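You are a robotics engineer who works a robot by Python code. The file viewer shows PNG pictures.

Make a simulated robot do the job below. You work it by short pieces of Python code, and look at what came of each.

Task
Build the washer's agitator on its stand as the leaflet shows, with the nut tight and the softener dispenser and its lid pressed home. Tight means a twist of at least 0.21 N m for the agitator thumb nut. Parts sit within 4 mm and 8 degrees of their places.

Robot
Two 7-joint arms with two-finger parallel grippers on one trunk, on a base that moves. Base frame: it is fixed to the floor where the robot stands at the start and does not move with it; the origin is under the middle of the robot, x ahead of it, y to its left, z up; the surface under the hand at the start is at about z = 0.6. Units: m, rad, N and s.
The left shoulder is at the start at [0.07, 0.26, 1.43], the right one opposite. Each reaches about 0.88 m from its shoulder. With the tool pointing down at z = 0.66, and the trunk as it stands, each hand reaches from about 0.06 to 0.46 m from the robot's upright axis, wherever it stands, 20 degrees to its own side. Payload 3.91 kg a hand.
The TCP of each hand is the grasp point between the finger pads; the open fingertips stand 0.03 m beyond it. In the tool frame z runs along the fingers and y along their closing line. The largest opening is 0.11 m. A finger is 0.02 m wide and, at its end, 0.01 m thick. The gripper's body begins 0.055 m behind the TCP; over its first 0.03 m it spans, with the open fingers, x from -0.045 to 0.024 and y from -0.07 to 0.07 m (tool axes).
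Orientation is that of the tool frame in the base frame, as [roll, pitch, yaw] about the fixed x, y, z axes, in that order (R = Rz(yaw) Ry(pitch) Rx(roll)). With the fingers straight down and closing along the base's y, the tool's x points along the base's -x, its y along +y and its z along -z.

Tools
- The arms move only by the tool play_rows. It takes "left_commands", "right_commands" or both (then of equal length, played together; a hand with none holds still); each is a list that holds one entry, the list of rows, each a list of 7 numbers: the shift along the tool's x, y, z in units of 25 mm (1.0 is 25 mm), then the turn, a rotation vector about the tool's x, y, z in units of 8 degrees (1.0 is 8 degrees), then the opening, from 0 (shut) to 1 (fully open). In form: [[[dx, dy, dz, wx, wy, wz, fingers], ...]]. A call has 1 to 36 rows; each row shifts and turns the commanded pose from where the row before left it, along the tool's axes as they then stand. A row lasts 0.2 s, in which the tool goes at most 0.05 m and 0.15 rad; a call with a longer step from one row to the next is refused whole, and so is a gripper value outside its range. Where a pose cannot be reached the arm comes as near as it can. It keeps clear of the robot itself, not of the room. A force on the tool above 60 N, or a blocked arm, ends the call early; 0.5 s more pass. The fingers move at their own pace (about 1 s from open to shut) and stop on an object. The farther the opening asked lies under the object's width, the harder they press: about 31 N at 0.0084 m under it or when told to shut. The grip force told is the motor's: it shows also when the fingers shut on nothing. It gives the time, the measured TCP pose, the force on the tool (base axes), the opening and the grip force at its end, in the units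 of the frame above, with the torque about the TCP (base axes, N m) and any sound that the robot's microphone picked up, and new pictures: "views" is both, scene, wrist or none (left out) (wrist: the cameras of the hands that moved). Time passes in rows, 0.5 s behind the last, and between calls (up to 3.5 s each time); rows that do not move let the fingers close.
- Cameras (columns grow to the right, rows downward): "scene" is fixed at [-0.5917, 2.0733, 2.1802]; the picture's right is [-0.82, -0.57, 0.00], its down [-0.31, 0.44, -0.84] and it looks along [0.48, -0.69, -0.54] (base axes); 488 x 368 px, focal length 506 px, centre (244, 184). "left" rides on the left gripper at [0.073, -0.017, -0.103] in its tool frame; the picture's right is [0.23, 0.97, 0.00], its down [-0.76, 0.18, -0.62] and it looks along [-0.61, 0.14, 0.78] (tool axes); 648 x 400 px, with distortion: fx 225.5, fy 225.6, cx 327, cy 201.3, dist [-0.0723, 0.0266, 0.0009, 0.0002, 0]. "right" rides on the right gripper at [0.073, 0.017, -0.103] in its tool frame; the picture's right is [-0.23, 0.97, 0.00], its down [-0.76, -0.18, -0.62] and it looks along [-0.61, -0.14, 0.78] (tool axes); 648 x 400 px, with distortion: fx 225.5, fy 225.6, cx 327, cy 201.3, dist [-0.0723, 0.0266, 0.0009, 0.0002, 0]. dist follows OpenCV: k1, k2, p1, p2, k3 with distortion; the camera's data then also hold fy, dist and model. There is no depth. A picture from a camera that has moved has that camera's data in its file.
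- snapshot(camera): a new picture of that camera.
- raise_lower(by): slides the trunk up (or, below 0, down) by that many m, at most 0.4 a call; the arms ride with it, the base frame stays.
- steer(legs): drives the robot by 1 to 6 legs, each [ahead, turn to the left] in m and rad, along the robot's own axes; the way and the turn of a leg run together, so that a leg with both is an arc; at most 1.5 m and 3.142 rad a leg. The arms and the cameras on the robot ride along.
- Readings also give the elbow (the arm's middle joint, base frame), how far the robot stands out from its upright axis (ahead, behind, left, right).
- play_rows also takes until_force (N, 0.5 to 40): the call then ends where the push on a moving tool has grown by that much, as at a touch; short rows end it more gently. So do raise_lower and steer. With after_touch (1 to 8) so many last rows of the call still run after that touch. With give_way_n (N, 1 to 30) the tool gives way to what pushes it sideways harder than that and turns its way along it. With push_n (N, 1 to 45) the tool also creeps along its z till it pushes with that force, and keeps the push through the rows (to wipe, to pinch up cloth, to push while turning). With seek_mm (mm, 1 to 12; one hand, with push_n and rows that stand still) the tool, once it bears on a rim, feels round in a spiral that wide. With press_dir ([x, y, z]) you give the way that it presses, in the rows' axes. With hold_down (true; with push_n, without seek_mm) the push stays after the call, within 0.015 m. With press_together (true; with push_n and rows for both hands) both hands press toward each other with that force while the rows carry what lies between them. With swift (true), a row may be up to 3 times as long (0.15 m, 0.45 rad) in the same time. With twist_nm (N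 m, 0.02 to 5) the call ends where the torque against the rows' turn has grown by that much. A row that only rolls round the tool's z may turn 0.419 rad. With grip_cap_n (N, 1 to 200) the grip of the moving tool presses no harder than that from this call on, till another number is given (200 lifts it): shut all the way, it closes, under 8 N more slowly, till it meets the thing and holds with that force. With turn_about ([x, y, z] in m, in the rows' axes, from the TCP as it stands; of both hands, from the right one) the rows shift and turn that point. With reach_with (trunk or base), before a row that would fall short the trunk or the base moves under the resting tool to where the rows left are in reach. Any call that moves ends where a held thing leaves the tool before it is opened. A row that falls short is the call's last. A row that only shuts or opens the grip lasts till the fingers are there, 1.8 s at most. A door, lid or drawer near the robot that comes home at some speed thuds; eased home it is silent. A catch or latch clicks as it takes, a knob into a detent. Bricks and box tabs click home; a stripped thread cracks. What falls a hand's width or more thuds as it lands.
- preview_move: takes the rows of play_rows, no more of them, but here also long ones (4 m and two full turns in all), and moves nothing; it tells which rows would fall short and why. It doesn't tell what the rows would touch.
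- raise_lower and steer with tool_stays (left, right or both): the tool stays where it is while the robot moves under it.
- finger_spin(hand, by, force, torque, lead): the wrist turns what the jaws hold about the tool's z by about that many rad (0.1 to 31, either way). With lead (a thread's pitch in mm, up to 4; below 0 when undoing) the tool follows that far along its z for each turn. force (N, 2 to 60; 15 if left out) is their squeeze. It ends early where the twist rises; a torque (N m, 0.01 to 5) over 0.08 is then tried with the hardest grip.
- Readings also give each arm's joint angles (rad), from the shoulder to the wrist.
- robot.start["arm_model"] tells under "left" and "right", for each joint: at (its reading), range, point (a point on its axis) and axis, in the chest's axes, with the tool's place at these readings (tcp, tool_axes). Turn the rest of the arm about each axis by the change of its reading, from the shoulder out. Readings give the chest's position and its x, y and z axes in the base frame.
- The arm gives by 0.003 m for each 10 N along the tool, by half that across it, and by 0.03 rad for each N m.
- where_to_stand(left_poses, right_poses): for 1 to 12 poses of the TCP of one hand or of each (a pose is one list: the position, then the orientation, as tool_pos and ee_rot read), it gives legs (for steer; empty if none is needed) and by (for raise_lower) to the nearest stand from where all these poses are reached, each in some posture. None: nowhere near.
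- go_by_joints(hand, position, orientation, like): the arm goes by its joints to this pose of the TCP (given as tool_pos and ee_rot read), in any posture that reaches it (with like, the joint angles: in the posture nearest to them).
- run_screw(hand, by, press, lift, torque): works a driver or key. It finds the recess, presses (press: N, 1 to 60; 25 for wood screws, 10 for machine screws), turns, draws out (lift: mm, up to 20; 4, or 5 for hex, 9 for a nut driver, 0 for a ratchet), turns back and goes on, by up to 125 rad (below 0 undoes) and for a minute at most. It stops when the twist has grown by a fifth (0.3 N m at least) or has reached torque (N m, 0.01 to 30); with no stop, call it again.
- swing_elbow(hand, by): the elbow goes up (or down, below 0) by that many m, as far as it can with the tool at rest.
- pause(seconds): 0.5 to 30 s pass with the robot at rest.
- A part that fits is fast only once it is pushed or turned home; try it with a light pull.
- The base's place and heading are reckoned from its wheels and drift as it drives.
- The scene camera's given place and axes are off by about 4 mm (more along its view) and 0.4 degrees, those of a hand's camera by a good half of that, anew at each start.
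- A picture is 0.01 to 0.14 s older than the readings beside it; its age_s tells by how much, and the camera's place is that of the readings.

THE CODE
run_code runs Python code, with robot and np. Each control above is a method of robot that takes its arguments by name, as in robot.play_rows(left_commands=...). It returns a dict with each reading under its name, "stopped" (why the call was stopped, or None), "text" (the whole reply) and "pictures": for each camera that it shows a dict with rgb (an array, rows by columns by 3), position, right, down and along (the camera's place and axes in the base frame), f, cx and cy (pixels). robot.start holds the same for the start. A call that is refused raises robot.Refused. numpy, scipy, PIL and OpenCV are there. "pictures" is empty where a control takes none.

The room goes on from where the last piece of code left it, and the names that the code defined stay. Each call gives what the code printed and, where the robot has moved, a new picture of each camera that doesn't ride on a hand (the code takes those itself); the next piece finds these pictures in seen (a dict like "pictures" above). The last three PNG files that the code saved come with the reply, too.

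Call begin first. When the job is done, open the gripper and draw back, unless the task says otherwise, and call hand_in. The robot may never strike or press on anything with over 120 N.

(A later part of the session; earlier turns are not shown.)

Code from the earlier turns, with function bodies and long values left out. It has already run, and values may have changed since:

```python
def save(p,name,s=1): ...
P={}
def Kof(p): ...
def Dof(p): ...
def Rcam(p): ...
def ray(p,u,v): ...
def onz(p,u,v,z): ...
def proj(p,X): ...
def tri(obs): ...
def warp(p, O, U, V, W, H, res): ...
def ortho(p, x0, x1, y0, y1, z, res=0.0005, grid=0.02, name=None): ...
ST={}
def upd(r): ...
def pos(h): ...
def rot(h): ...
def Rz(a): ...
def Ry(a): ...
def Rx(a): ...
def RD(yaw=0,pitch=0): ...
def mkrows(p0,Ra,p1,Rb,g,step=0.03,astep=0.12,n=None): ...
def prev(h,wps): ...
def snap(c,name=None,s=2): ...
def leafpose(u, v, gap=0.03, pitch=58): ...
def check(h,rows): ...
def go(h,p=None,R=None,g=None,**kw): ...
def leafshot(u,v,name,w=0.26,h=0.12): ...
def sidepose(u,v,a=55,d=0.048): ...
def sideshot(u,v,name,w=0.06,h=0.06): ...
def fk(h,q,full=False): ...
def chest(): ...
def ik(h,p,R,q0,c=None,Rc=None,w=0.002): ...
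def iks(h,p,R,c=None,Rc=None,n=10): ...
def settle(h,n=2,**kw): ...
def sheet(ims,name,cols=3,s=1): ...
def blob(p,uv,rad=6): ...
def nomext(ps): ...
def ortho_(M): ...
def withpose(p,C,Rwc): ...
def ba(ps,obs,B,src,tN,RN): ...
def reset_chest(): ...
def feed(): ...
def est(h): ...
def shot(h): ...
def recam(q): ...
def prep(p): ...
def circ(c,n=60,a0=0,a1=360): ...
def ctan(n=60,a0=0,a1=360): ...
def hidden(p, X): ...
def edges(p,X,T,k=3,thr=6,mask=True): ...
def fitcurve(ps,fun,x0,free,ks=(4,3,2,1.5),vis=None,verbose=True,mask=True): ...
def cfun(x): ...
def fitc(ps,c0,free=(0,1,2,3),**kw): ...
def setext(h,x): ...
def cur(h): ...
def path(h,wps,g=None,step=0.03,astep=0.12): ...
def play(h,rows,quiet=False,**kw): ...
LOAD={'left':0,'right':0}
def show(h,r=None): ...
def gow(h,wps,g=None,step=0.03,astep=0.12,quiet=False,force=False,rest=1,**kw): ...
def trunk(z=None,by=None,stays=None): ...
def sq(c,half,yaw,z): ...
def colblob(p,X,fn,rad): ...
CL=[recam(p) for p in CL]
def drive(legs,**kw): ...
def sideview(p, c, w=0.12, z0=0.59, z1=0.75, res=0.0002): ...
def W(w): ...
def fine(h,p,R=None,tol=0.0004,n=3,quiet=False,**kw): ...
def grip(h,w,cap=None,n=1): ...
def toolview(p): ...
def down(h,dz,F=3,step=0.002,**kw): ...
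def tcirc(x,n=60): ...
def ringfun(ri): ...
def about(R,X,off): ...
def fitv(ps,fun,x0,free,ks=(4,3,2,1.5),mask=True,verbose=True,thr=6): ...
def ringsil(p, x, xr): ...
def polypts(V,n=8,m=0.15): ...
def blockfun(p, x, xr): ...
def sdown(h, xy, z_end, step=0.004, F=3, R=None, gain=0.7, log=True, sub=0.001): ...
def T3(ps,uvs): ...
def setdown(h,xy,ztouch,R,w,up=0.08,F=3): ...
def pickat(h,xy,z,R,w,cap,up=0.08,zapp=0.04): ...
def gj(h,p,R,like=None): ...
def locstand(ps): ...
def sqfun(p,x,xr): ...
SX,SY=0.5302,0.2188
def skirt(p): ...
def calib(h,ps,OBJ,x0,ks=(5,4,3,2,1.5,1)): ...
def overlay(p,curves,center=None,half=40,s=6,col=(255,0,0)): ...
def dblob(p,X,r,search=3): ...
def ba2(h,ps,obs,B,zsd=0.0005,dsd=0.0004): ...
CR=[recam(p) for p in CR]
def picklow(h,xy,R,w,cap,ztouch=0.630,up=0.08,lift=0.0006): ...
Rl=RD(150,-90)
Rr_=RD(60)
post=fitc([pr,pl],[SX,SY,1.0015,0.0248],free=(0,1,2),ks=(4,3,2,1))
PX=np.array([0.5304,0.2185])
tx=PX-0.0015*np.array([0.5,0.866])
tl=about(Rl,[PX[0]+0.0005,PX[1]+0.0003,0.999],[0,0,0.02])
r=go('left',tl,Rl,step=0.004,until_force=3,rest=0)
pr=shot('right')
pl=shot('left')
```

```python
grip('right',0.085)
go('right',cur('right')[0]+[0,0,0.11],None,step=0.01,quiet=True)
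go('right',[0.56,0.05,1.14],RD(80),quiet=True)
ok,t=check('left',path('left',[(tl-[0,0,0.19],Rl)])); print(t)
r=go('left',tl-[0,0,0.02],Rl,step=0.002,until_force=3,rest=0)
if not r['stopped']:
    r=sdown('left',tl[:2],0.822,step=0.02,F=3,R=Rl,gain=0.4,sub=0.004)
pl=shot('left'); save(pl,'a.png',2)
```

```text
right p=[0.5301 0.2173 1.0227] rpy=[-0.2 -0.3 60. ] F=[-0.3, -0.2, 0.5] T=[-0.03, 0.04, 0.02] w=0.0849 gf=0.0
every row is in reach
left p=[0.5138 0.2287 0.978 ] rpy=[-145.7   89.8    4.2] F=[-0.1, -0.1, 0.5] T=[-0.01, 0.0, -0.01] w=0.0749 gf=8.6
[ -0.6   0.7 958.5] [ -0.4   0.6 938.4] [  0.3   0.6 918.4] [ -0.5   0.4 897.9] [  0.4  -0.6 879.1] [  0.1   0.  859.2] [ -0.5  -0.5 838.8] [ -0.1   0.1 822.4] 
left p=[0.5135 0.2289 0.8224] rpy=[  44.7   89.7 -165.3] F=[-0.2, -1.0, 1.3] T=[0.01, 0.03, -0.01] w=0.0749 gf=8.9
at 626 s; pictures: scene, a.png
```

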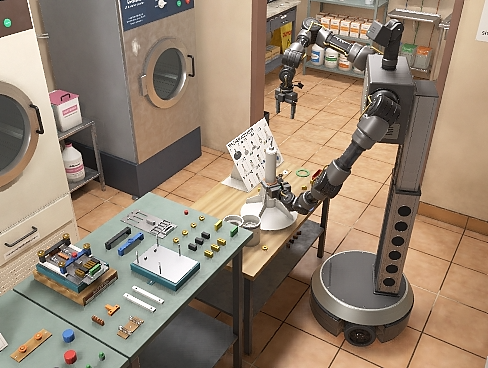

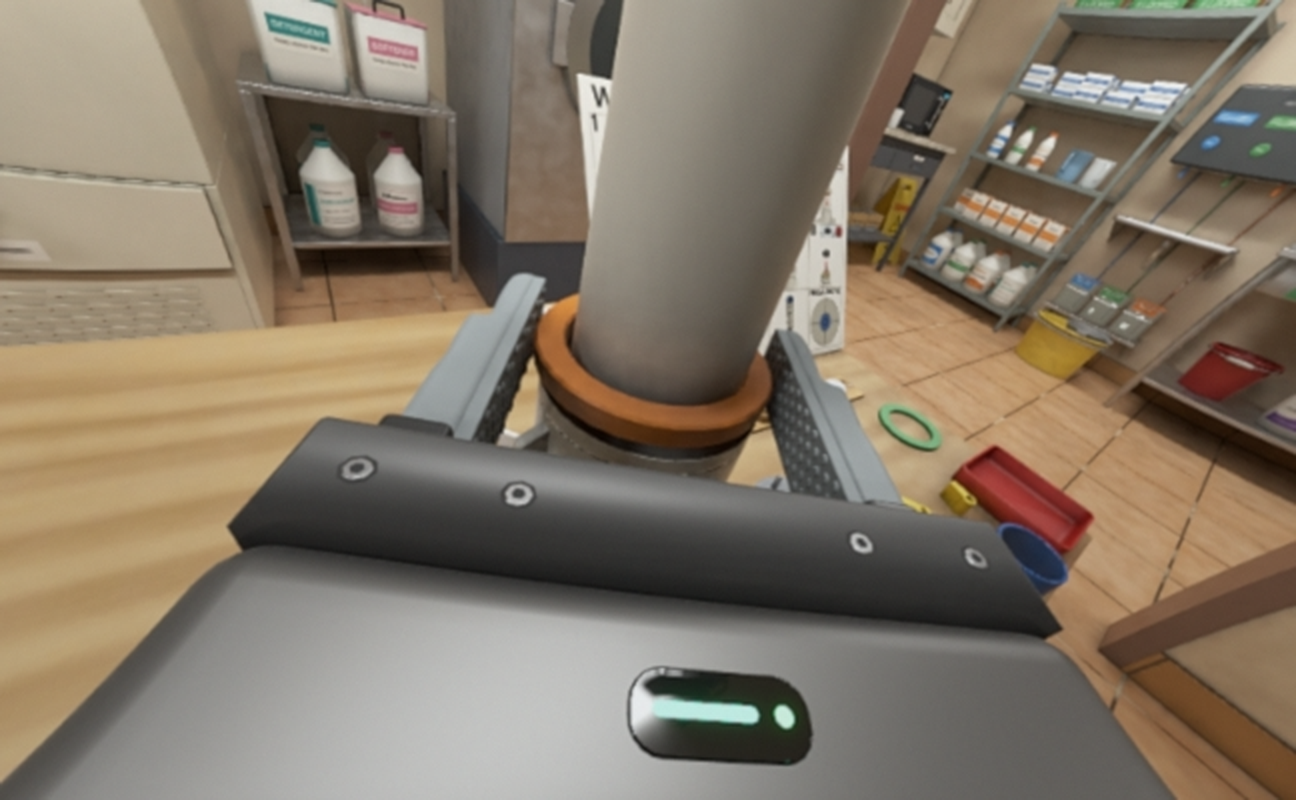

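```python
r=down('left',0.012,2,0.001)
grip('left',0.095)
go('left',cur('left')[0]+[0,0,0.012]-Rl[:,2]*0.10,None,step=0.012,rest=2)
pl=shot('left')
sheet([sideview(pl,PX,z0=0.76,z1=0.86,res=0.00015)],'s.png')
gow('left',[(cur('left')[0]+[-0.06,0.06,0.14],None)])
```

```text
left p=[0.5134 0.2283 0.8186] rpy=[  46.    89.6 -164.1] F=[0.0, -0.6, 0.4] T=[0.0, -0.02, -0.04] w=0.0749 gf=8.7 STOP:stopped in row 6 (left hand): the force on the tool changed by as much as was asked; the commanded pose now lies on the row's line, as far along as the tool got | stopped in row 6 (left hand): the force on the tool changed by as much as was asked; the commanded pose now lies on the row's line, as far along as the tool got
left p=[0.5139 0.2294 0.8188] rpy=[-77.9  89.7  72.1] F=[0.3, 0.2, 1.1] T=[0.01, -0.01, 0.02] w=0.0951 gf=0.1
left p=[0.4273 0.2797 0.831 ] rpy=[-61.9  89.7  88.1] F=[-0.7, 0.4, 0.4] T=[0.0, -0.01, -0.04] w=0.0951 gf=0.0
left p=[0.3664 0.3402 0.9712] rpy=[-67.2  89.8  82.8] F=[0.2, -0.4, 0.1] T=[0.01, -0.01, 0.02] w=0.0951 gf=0.0
at 633 s; pictures: scene, s.png
```

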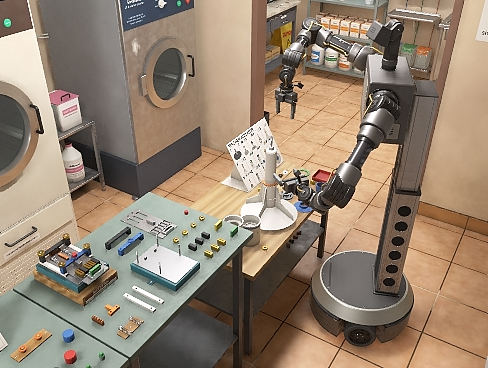

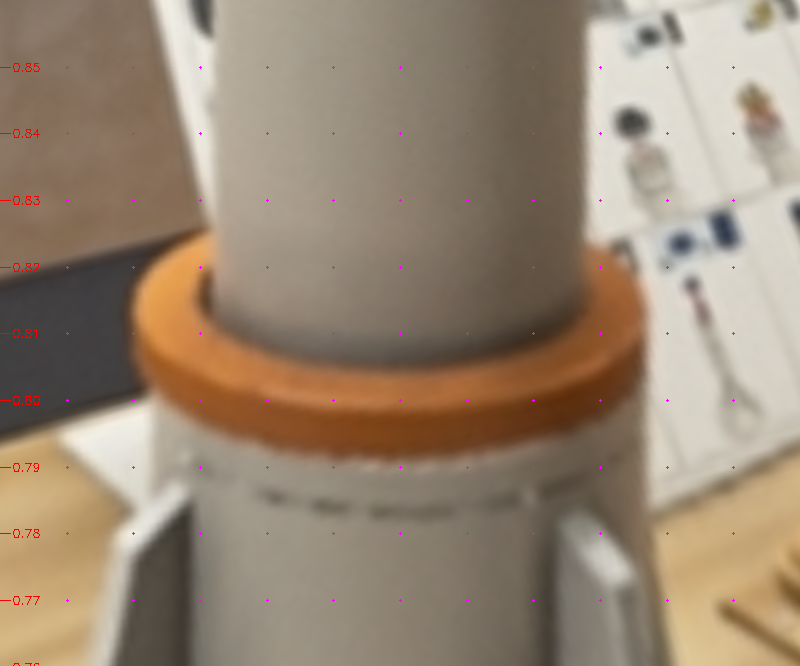

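```python
gow('left',[([0.30,0.42,1.05],RD(-210,-20)),([0.35,0.48,1.05],RD(-120)),([0.42,0.52,1.02],RD(-30))],g=1.0)
go('right',[0.55,-0.05,1.20],RD(80),quiet=True)
trunk(1.26,stays='left')
print(ST['left_joint angles'],ST['left_elbow'],ST['right_tool_pos'])
go('left',[0.42,0.54,0.95],RD(10,12),rest=2); B2=[shot('left')]
go('left',[0.51,0.575,0.91],RD(-20),rest=2); B2.append(shot('left'))
go('left',[0.51,0.56,0.93],RD(-110),rest=2); B2.append(shot('left'))
sheet([p['rgb'][:260] for p in B2],'s.png',cols=1,s=2)
```

```text
left p=[0.4219 0.5201 1.0188] rpy=[ -0.1  -0.3 -30.2] F=[-0.5, -0.1, -0.1] T=[-0.03, 0.03, -0.03] w=0.1100 gf=0.1
chest z 1.262
[1.763, 0.648, -1.831, 1.564, -1.426, 0.155, 1.517] [0.1922, 0.5801, 1.3165] [0.5484, -0.0509, 1.0958]
left p=[0.4184 0.5401 0.9512] rpy=[  0.2 -12.2  10.2] F=[0.1, -0.8, -0.7] T=[0.01, -0.01, 0.03] w=0.1100 gf=0.1
left p=[0.509  0.5758 0.9117] rpy=[  0.1   0.1 -20. ] F=[0.6, -0.3, 0.2] T=[0.02, 0.01, -0.04] w=0.1100 gf=0.1
left p=[0.5107 0.5595 0.928 ] rpy=[  -0.1    0.1 -110. ] F=[-0.1, -0.1, 0.5] T=[-0.03, -0.02, 0.02] w=0.1100 gf=0.0
at 652 s; pictures: scene, s.png
```

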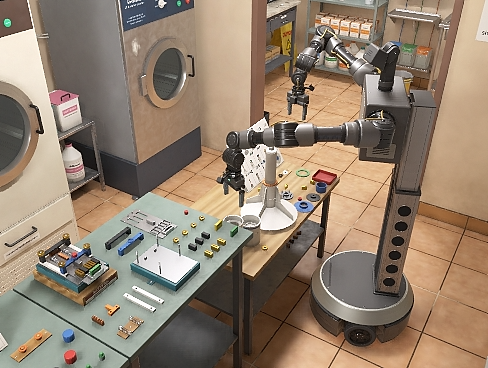

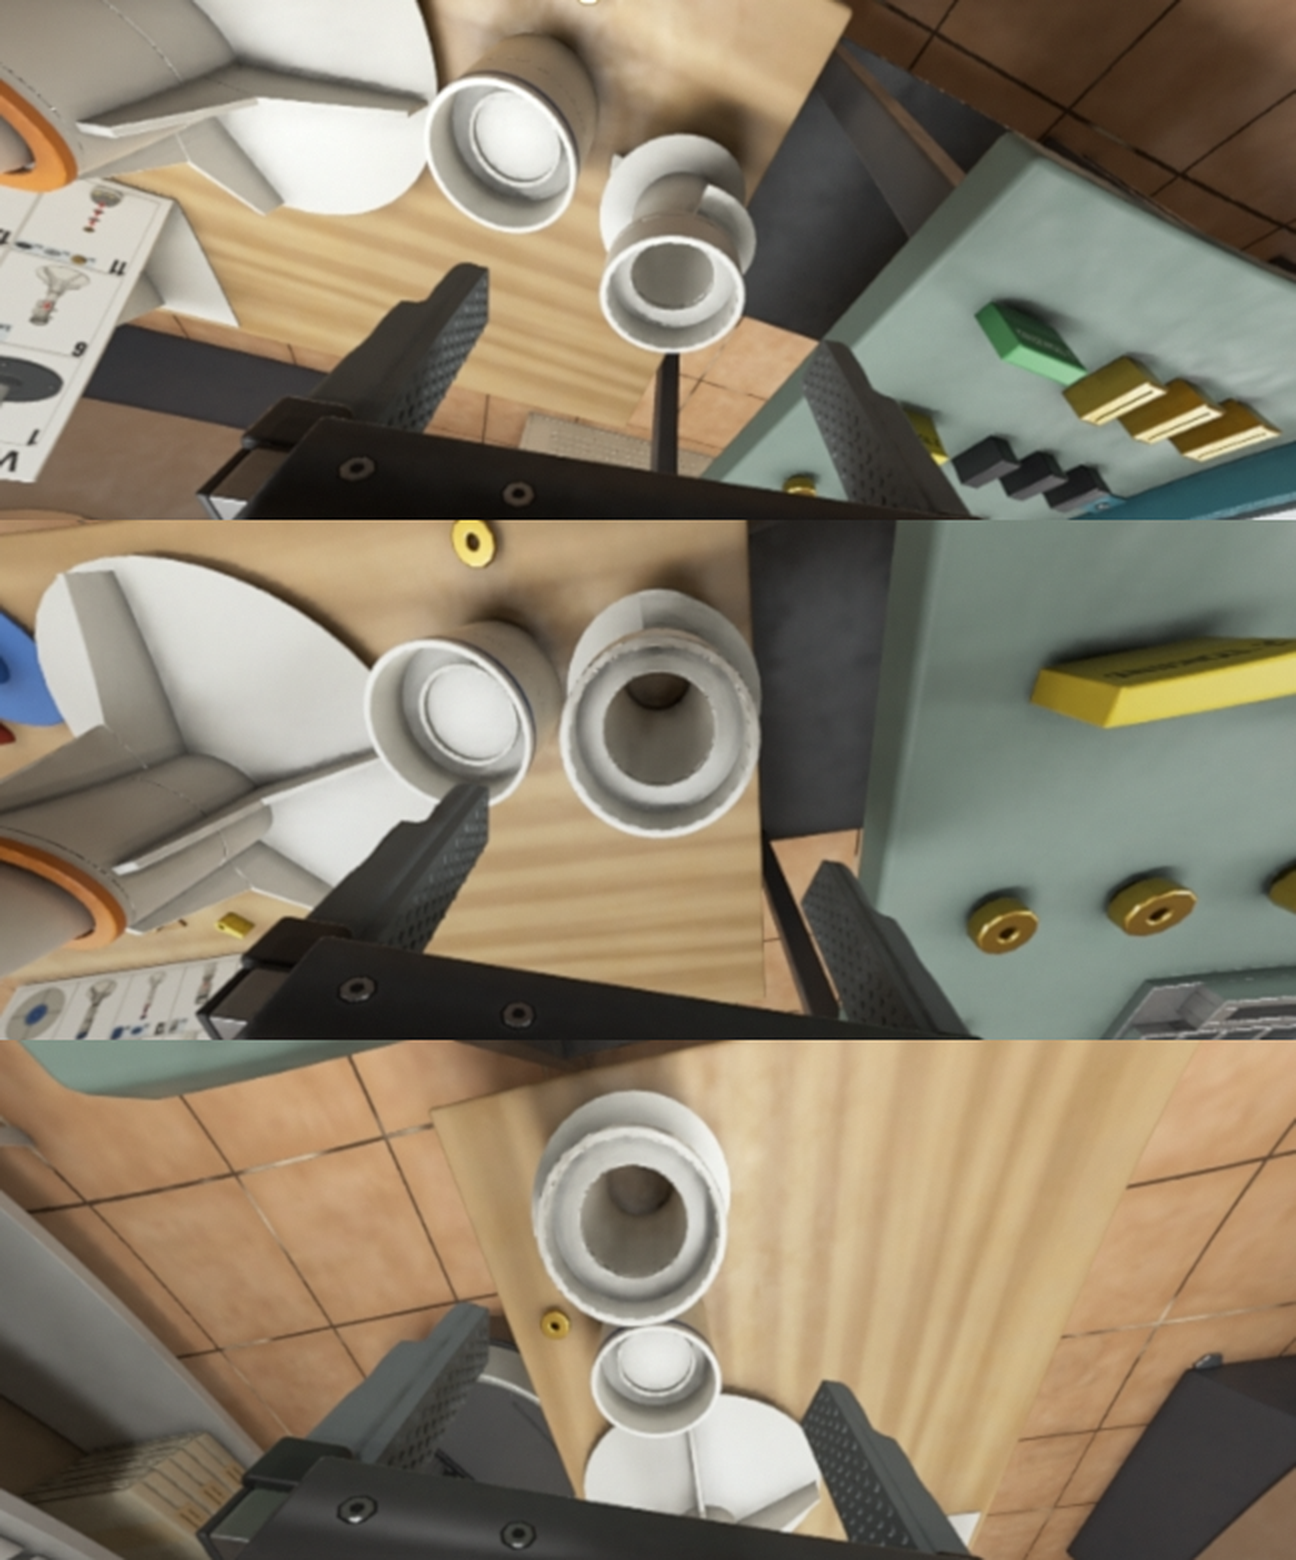

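```python
a=T3(B2,[(672,294),(659,739),(631,1228)])
aug=fitc(B2,list(a)+[0.05],ks=(3,2,1.5,1))
a2=T3(B2,[(672,270),(661,728),(634,1220)])
bore=fitc(B2,list(a2)+[0.029],ks=(3,2,1))
a=T3(B2,[(502,154),(449,725),(656,1380)])
dsp=fitc(B2,list(a)+[0.054],ks=(3,2,1.5,1))
a2=T3(B2,[(518,137),(469,715),(655,1362)])
dfl=fitc(B2,list(a2)+[0.031],ks=(2,1.5,1))
sheet([overlay(p,[circ(aug),circ(bore)],half=60,s=4.5) for p in B2]+[overlay(p,[circ(dsp),circ(dfl)],half=60,s=4.5) for p in B2],'s.png')
sheet([sideview(CL[0],aug,w=0.18,z0=0.58,z1=0.86,res=0.0004),sideview(P['left'],aug,w=0.18,z0=0.58,z1=0.86,res=0.0004),sideview(CL[1],dsp,w=0.18,z0=0.58,z1=0.86,res=0.0004)],'s2.png')
```

```text
[0.5007 0.5796 0.7898] [0.0008, 0.0013, 0.0012]
fit [0.4999 0.579  0.7907 0.0497] n 88 med 0.42 inl 0.61
[0.5014 0.5792 0.7635] [0.0004, 0.0008, 0.0004]
fit [0.5009 0.5785 0.772  0.0287] n 178 med 0.2 inl 0.72
[0.4967 0.443  0.709 ] [0.0008, 0.0011, 0.0007]
fit [0.4967 0.4451 0.716  0.0513] n 119 med 0.38 inl 0.6
[0.4963 0.4458 0.6798] [0.0027, 0.0014, 0.0017]
fit [0.4971 0.4453 0.674  0.031 ] n 152 med 0.39 inl 0.57
at 652 s; pictures: s.png, s2.png
```

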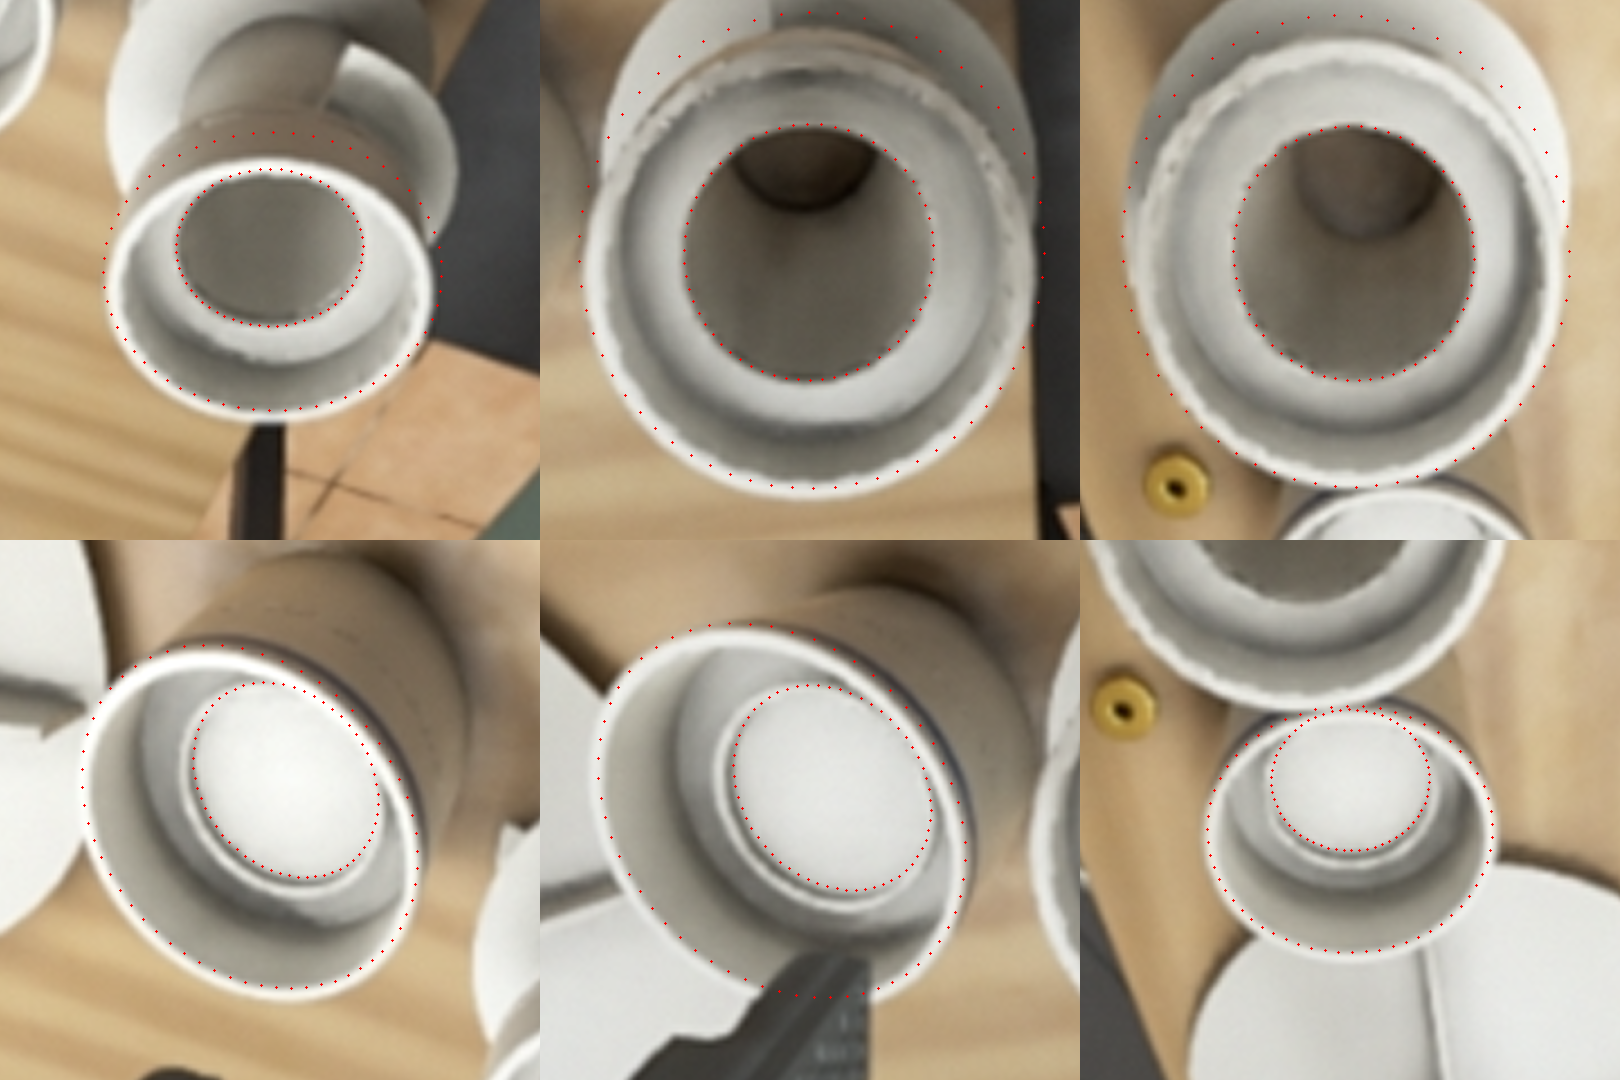

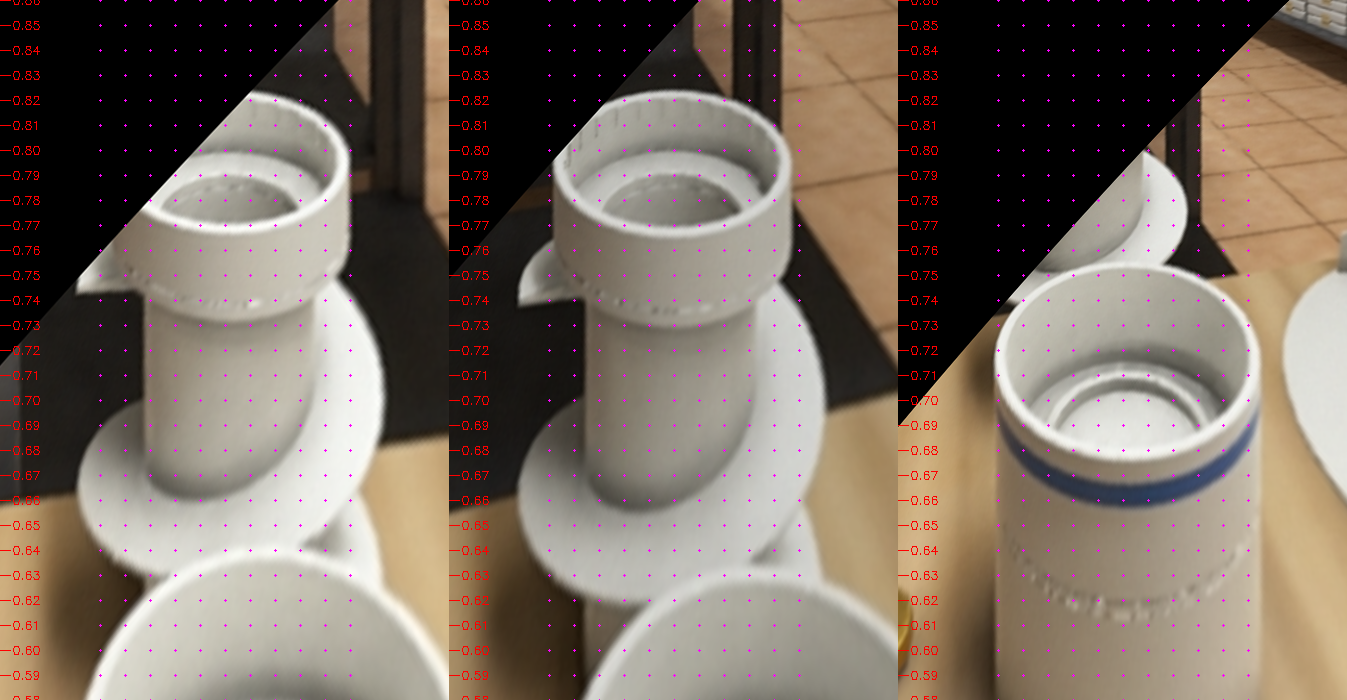

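```python
aug=fitc(B2,[0.5008,0.5787,0.798,0.0475],ks=(1.5,1,1)); augi=fitc(B2,[0.5008,0.5787,0.798,0.0435],ks=(1.5,1,1))
dsp=fitc(B2,[0.4967,0.445,0.719,0.053],ks=(1.5,1,1))
e=T3(B2,[(710,183),(641,592),(None,None)]); az=np.degrees(np.arctan2(e[1]-aug[1],e[0]-aug[0])); print(az,np.linalg.norm(e[:2]-aug[:2]))
sheet([overlay(p,[circ(aug),circ(augi),[e]],half=70,s=4) for p in B2],'s.png')
c,Rc=chest()
for z in [0.80,1.30]:
  for cz in [1.26,1.428]:
    xy=aug[:2] if z<1 else PX
    q,e_=ik('left',[*xy,z],RD(-60),np.array(ST['left_joint angles']),np.array([c[0],c[1],cz]),Rc); print(z,cz,round(e_,4),q.round(2))
```

```text
fit [0.5014 0.5786 0.7978 0.0474] n 149 med 0.15 inl 0.75
fit [0.5009 0.5786 0.7978 0.0426] n 169 med 0.22 inl 0.79
fit [0.497  0.4457 0.7223 0.0521] n 152 med 0.18 inl 0.85
[0.4405 0.5773 0.7497] [0.0001, 0.0001]
-178.76990198722612 0.06090439200667435
0.8 1.26 0.0001 [ 1.33  0.2  -2.2   0.43 -1.02  0.47  0.54]
0.8 1.428 0.0446 [ 1.01  0.12 -2.55  0.21 -0.44  0.56  0.93]
1.3 1.26 0.0001 [ 2.48 -0.23 -2.3   1.16 -1.06  1.18  1.44]
1.3 1.428 0.0 [ 2.14 -0.1  -2.07  1.42 -1.1   0.64  1.62]
at 652 s; pictures: s.png
```

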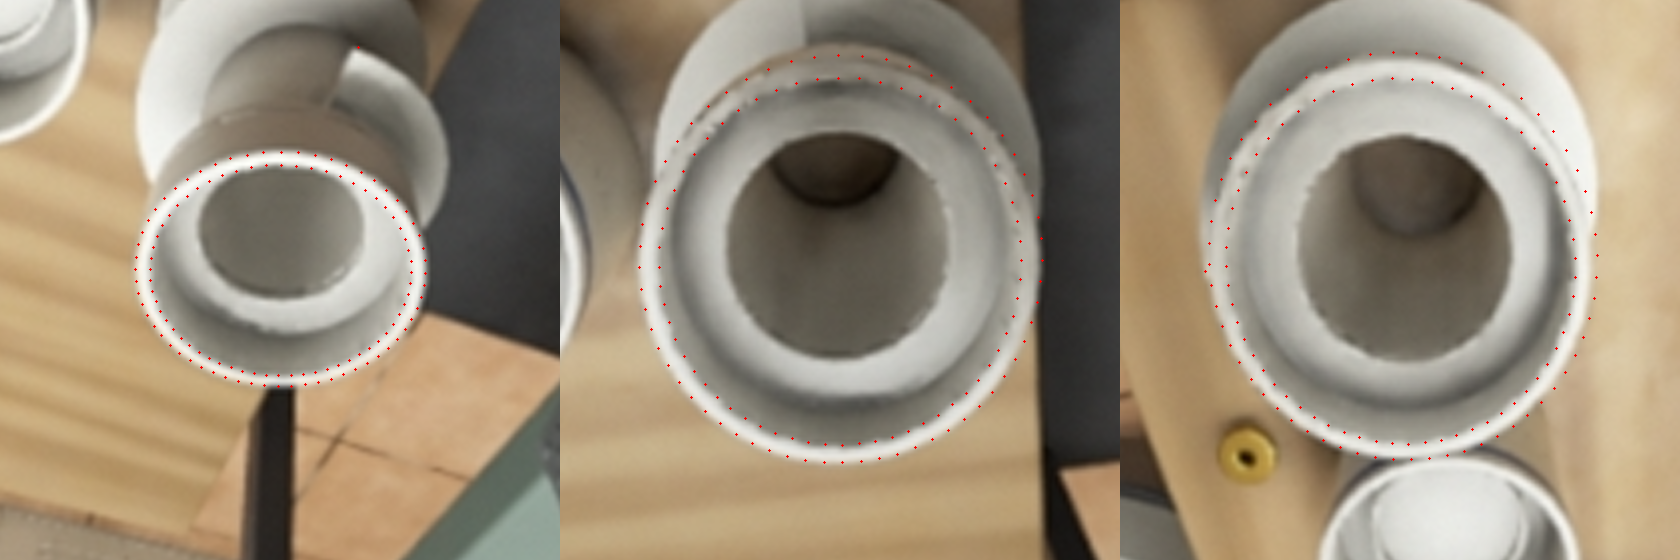

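```python
AU=np.array([0.5010,0.5786]); Rg=RD(-60)
go('left',[*AU,0.86],Rg,quiet=True)
fine('left',[*AU,0.845],Rg)
p=shot('left'); x=fitc([p],[*AU,0.7978,0.0474],free=(0,1),ks=(2,1.5,1)); xb=fitc([p],[*AU,0.773,0.029],free=(0,1,3),ks=(2,1.5,1))
AU=(AU+x[:2])/2
r=go('left',[*AU,0.812],Rg,step=0.003,until_force=3,rest=0); assert not r['stopped']
fine('left',[*AU,0.810],Rg)
grip('left',0,cap=25); zg=est('left')[0][2]
pa=shot('left')
go('left',cur('left')[0]+[0,0,0.03],None,step=0.004,rest=3)
pb=shot('left')
sheet([pa['rgb'][:240,180:480],pb['rgb'][:240,180:480]],'s.png',s=2.5)
```

```text
left p=[0.4998 0.5789 0.8448] rpy=[ -0.1   0.  -60.1] F=[-1.3, -0.3, 0.4] T=[-0.02, -0.02, -0.04] w=0.1100 gf=0.0
fit [0.5002 0.578  0.7978 0.0474] n 46 med 0.22 inl 0.8
fit [0.4997 0.5784 0.773  0.0289] n 59 med 0.1 inl 0.95
left p=[0.4996 0.5776 0.8118] rpy=[ -0.2  -0.1 -60.2] F=[-0.5, -0.5, -0.1] T=[0.0, 0.03, -0.03] w=0.1100 gf=0.1
left p=[0.5007 0.5783 0.8094] rpy=[ -0.2  -0.1 -59.7] F=[0.0, 0.5, -0.3] T=[0.03, 0.06, 0.0] w=0.1100 gf=0.1
left p=[0.5003 0.5784 0.8093] rpy=[ -0.2  -0.1 -59.7] F=[0.0, 0.7, -0.6] T=[-0.02, 0.02, -0.01] w=0.0933 gf=22.5
left p=[0.501  0.5783 0.8406] rpy=[ -0.2  -0.1 -59.7] F=[-0.1, 0.7, -1.6] T=[0.04, -0.02, 0.01] w=0.0933 gf=22.4
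at 666 s; pictures: scene, s.png
```

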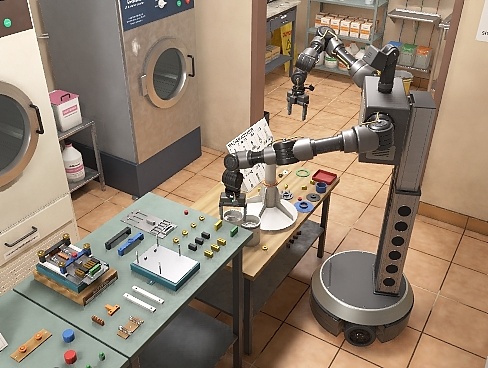

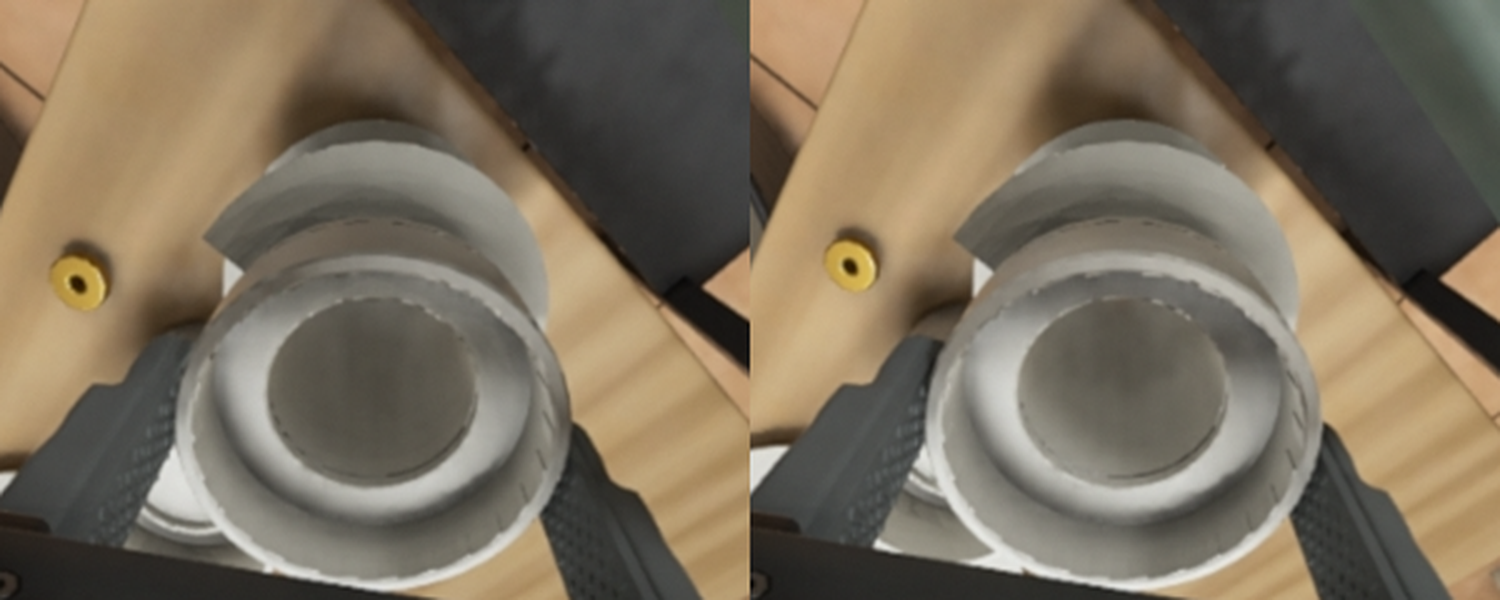

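```python
LOAD['left']=1.7
Ra=Rz(1.8)@pa['tR']
trunk(1.428)
go('right',[0.56,-0.02,1.07],RD(90,62),g=1.0)
prev('left',[([0.48,0.53,1.31],Ra),([*PX,1.31],Ra),([*PX,1.025],Ra)])
gow('left',[([0.48,0.53,1.31],Ra)],step=0.015)
gow('left',[([*PX,1.305],Ra)],step=0.012,rest=2)
print(ST['left_joint angles'],ST['left_elbow'])
pr=shot('right'); save(pr,'a.png',2)
```

```text
chest z 1.4266
right p=[ 0.5599 -0.0225  1.0706] rpy=[  0.3 -62.1  89.7] F=[-0.3, 0.0, 0.1] T=[0.0, -0.01, 0.01] w=0.1100 gf=0.0
every row is in reach
left p=[0.4794 0.5288 1.3076] rpy=[ -0.2  -0.2 -58.3] F=[0.1, -0.2, -2.1] T=[-0.01, 0.01, -0.02] w=0.0933 gf=22.5
left p=[0.5291 0.2166 1.3038] rpy=[ -0.2  -0.3 -58.2] F=[-0.6, 0.0, -3.2] T=[0.04, 0.02, 0.0] w=0.0933 gf=23.1
[2.105, -0.089, -1.986, 1.389, -1.203, 0.607, 1.602] [0.3205, 0.3481, 1.6079]
at 683 s; pictures: scene, a.png
```

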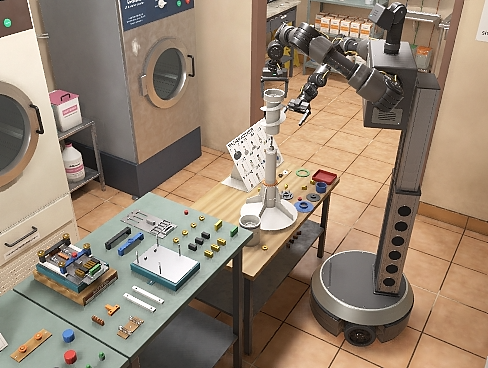

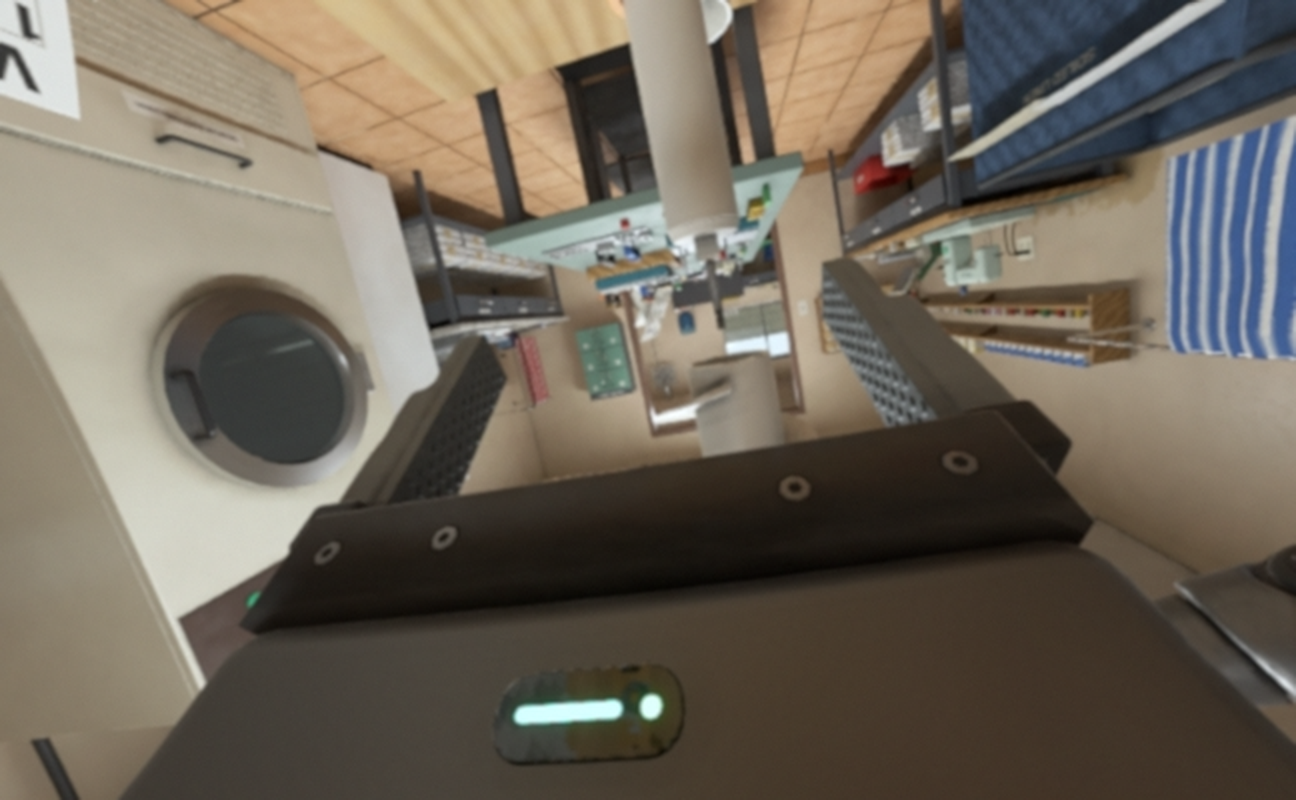

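```python
fine('left',[*PX,1.295],Ra)
r=go('left',[*PX,1.222],Ra,step=0.004,until_force=3,rest=0); 
fine('left',[*PX,1.217],Ra)
pr=shot('right'); pl=shot('left')
sheet([sideview(pr,PX,z0=0.94,z1=1.09,res=0.0002),overlay(pl,[circ([*PX,1.217-0.0365,0.029])],half=75,s=5)],'s.png')
```

```text
left p=[0.5314 0.2184 1.2959] rpy=[ -0.2   0.4 -58.3] F=[0.0, -0.5, -1.8] T=[0.0, 0.01, 0.02] w=0.0933 gf=22.5
left p=[0.5295 0.2178 1.2211] rpy=[ -0.2  -0.1 -58.3] F=[0.4, -0.6, -2.3] T=[0.02, -0.01, -0.01] w=0.0933 gf=22.9
left p=[0.5305 0.2182 1.2169] rpy=[ -0.2  -0.2 -58.2] F=[0.0, 0.1, -1.7] T=[0.0, 0.0, 0.04] w=0.0933 gf=22.2
at 691 s; pictures: scene, s.png
```

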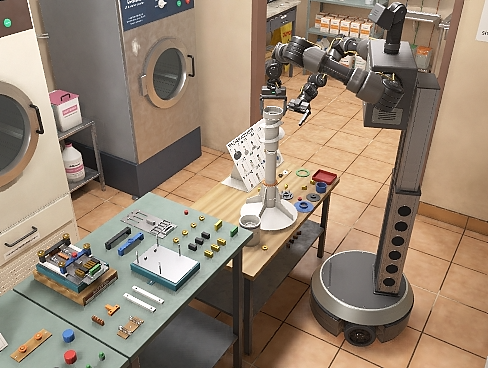

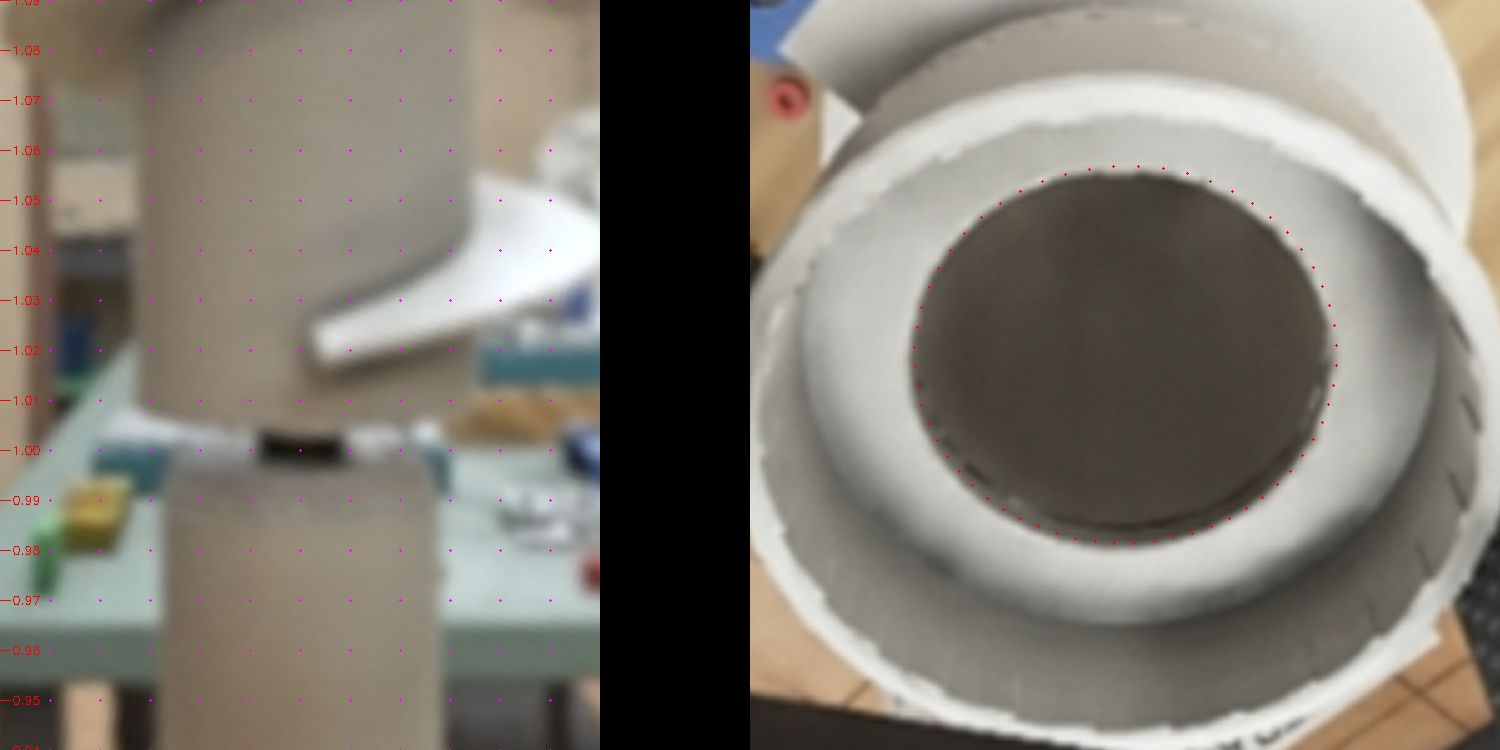

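```python
go('left',cur('left')[0]+[-0.0007,0,0],None,quiet=True)
r=down('left',0.03,3,0.002)
if not r['stopped']:
    r=sdown('left',PX,1.034,step=0.025,F=4,R=Ra,gain=0.3,sub=0.004)
pl=shot('left'); save(pl,'a.png',2)
```

```text
left p=[0.5295 0.2193 1.1852] rpy=[ -0.2  -0.1 -58.1] F=[-0.8, 0.5, -2.5] T=[0.01, 0.04, 0.02] w=0.0933 gf=22.8
[  -1.1   -0.4 1159.7] [   0.     1.7 1136.4] [  -1.7   -0.2 1110.9] [   0.3   -0.3 1086.2] [   0.6   -0.5 1059.8] [  -0.2   -0.6 1035.2] [   0.2   -0.4 1033.1] 
left p=[0.5306 0.2181 1.0331] rpy=[ -0.4  -0.1 -58.2] F=[0.2, 1.0, -2.7] T=[0.0, 0.03, 0.0] w=0.0933 gf=22.6
at 707 s; pictures: scene, a.png
```

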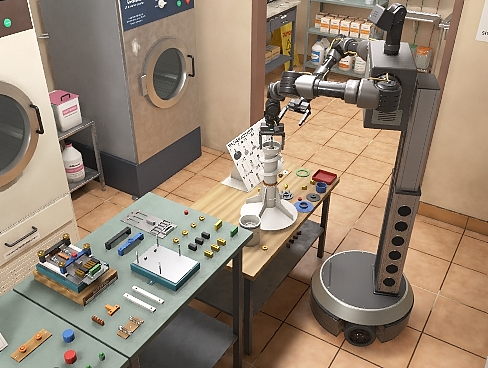

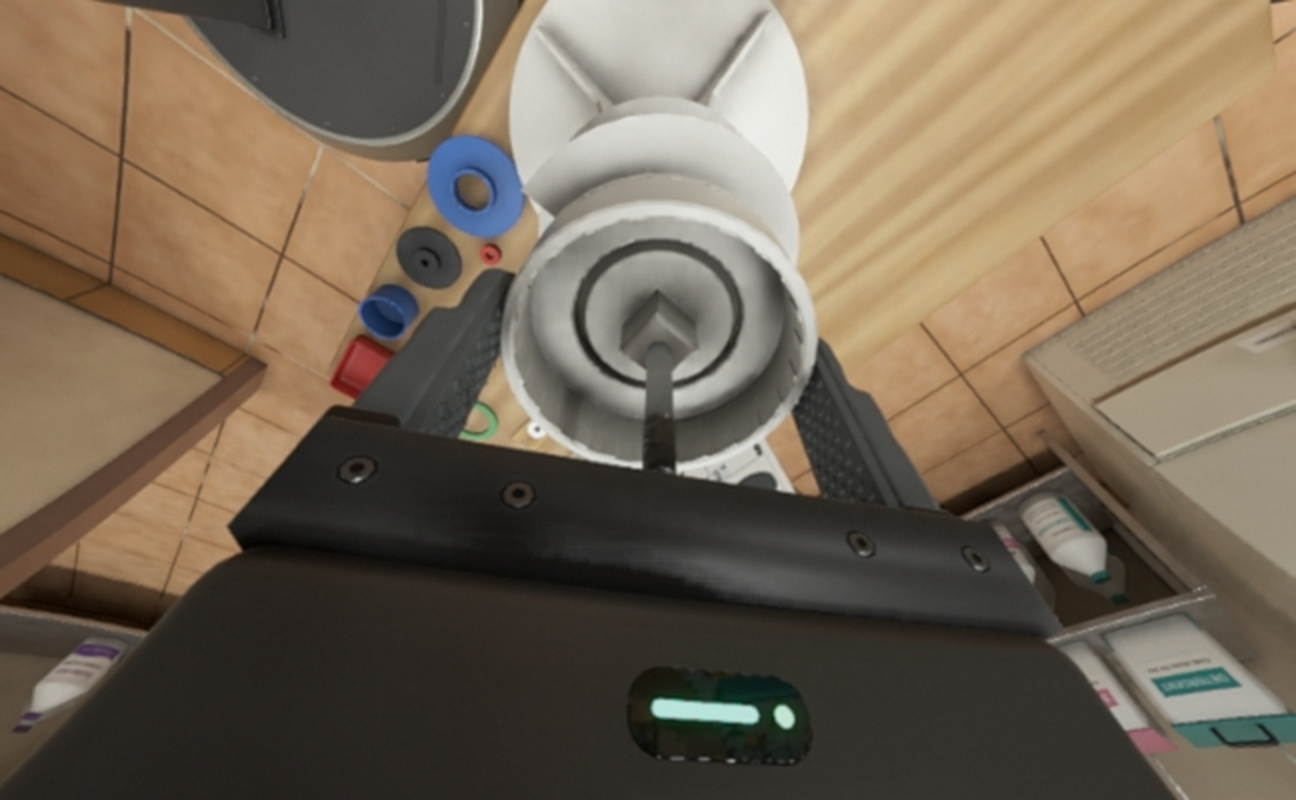

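```python
r=down('left',0.014,4,0.001)
LOAD['left']=0
grip('left',0.11)
go('left',cur('left')[0]+[0,0,0.06],None,step=0.008)
B3=[shot('left')]
go('left',[*PX,1.14],RD(-60),quiet=True)
gow('left',[([0.36,0.40,1.16],RD(-120))],quiet=True)
go('right',[0.56,-0.0,0.88],RD(90,62))
pr=shot('right')
sheet([sideview(pr,PX,w=0.15,z0=0.76,z1=0.90,res=0.0002),overlay(B3[0],[circ([*PX,1.013,0.0474])],half=75,s=5)],'s.png')
```

```text
left p=[0.5301 0.2172 1.0264] rpy=[ -0.4  -0.1 -58.3] F=[-0.2, -0.3, -2.2] T=[-0.01, 0.0, -0.02] w=0.0933 gf=23.1 STOP:stopped in row 10 (left hand): the force on the tool changed by as much as was asked; the commanded pose now lies on the row's line, as far along as the tool got | stopped in row 10 (left hand): the force on the tool changed by as much as was asked; the commanded pose now lies on the row's line, as far along as the tool got
left p=[0.5305 0.2175 1.0259] rpy=[ -0.4  -0.1 -58.2] F=[-0.5, -1.3, -0.5] T=[0.0, 0.02, 0.0] w=0.1099 gf=0.1
left p=[0.5294 0.2176 1.0862] rpy=[ -0.4  -0.  -58.3] F=[0.5, -0.4, 0.0] T=[0.01, 0.02, 0.02] w=0.1099 gf=0.1
right p=[ 0.5593 -0.0005  0.8776] rpy=[  0.5 -62.1  89.6] F=[-0.1, 0.8, 0.3] T=[0.02, -0.03, 0.01] w=0.1100 gf=0.1
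at 719 s; pictures: scene, s.png
```

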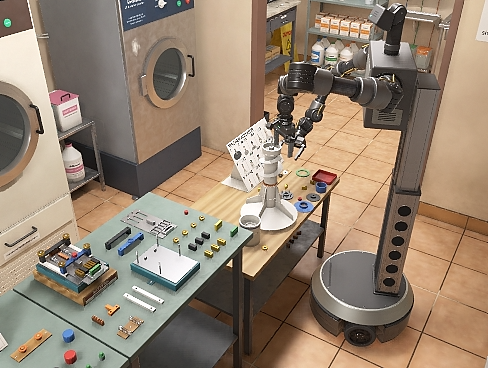

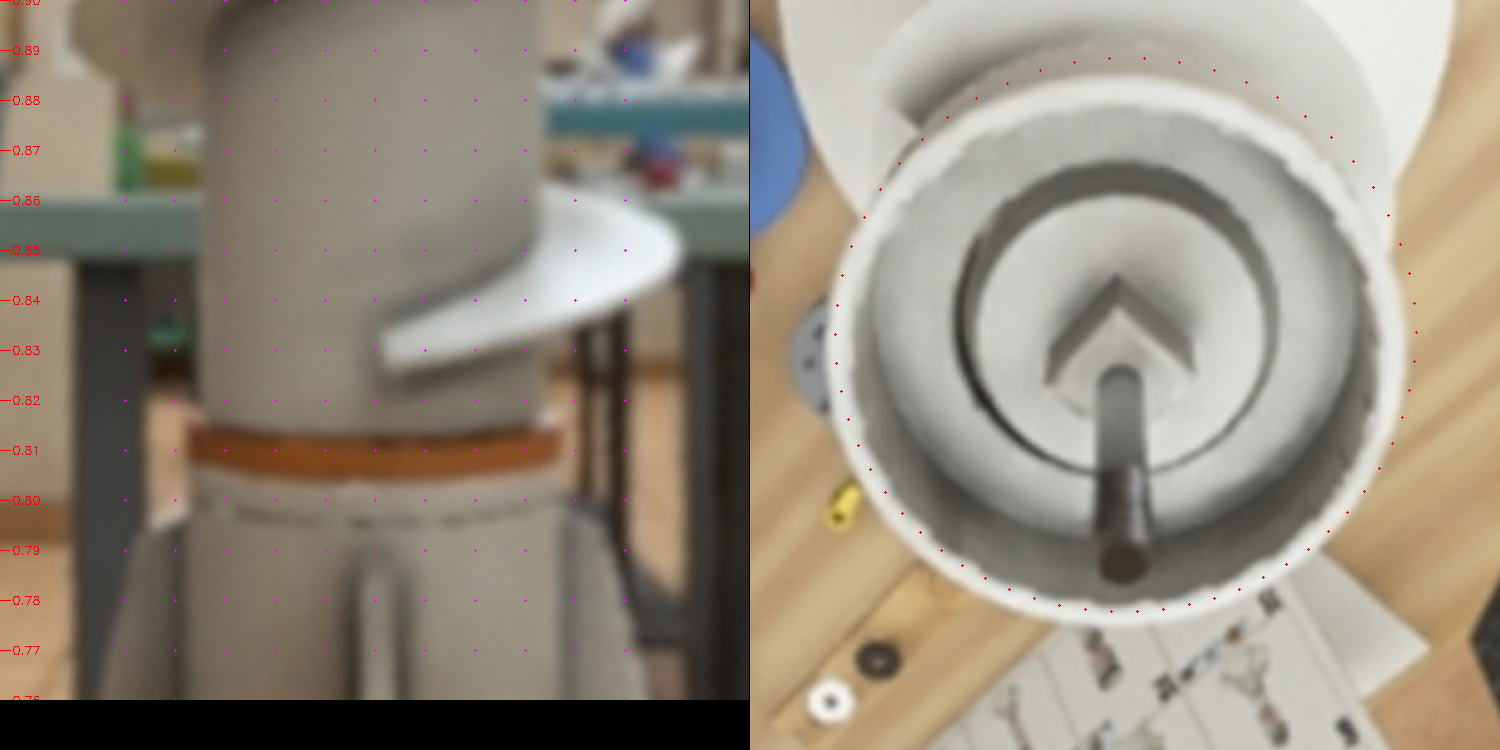

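```python
gow('right',[([0.57,-0.15,0.88],RD(100,10))],quiet=True)
trunk(1.24,stays='right')
go('right',[0.597,-0.264,0.69],RD(100),quiet=True,rest=2); B4=[shot('right')]
go('right',[0.597,-0.264,0.69],RD(190),quiet=True,rest=2); B4.append(shot('right'))
go('right',[0.60,-0.25,0.69],RD(45,20),quiet=True,rest=2); B4.append(shot('right'))
grn=fitv(B4+[CR[2]],ringsil,[0.5966,-0.2637,0.606,0.0417,0.029,0.006],range(6),ks=(2,1.5,1))
sheet([overlay(p,[ringsil(p,grn,grn)[0]],half=75,s=4) for p in B4],'s.png')
save(B4[2],'a.png',2); show('left')
```

```text
chest z 1.2416
fit [ 0.5968 -0.2642  0.607   0.0417  0.0291  0.0056] n 334 med 0.34 inl 0.65
left p=[0.3609 0.4018 0.9757] rpy=[   0.3    0.  -119.8] F=[0.2, 0.6, -0.5] T=[0.0, -0.01, 0.0] w=0.1099 gf=0.1
at 734 s; pictures: scene, s.png, a.png
```

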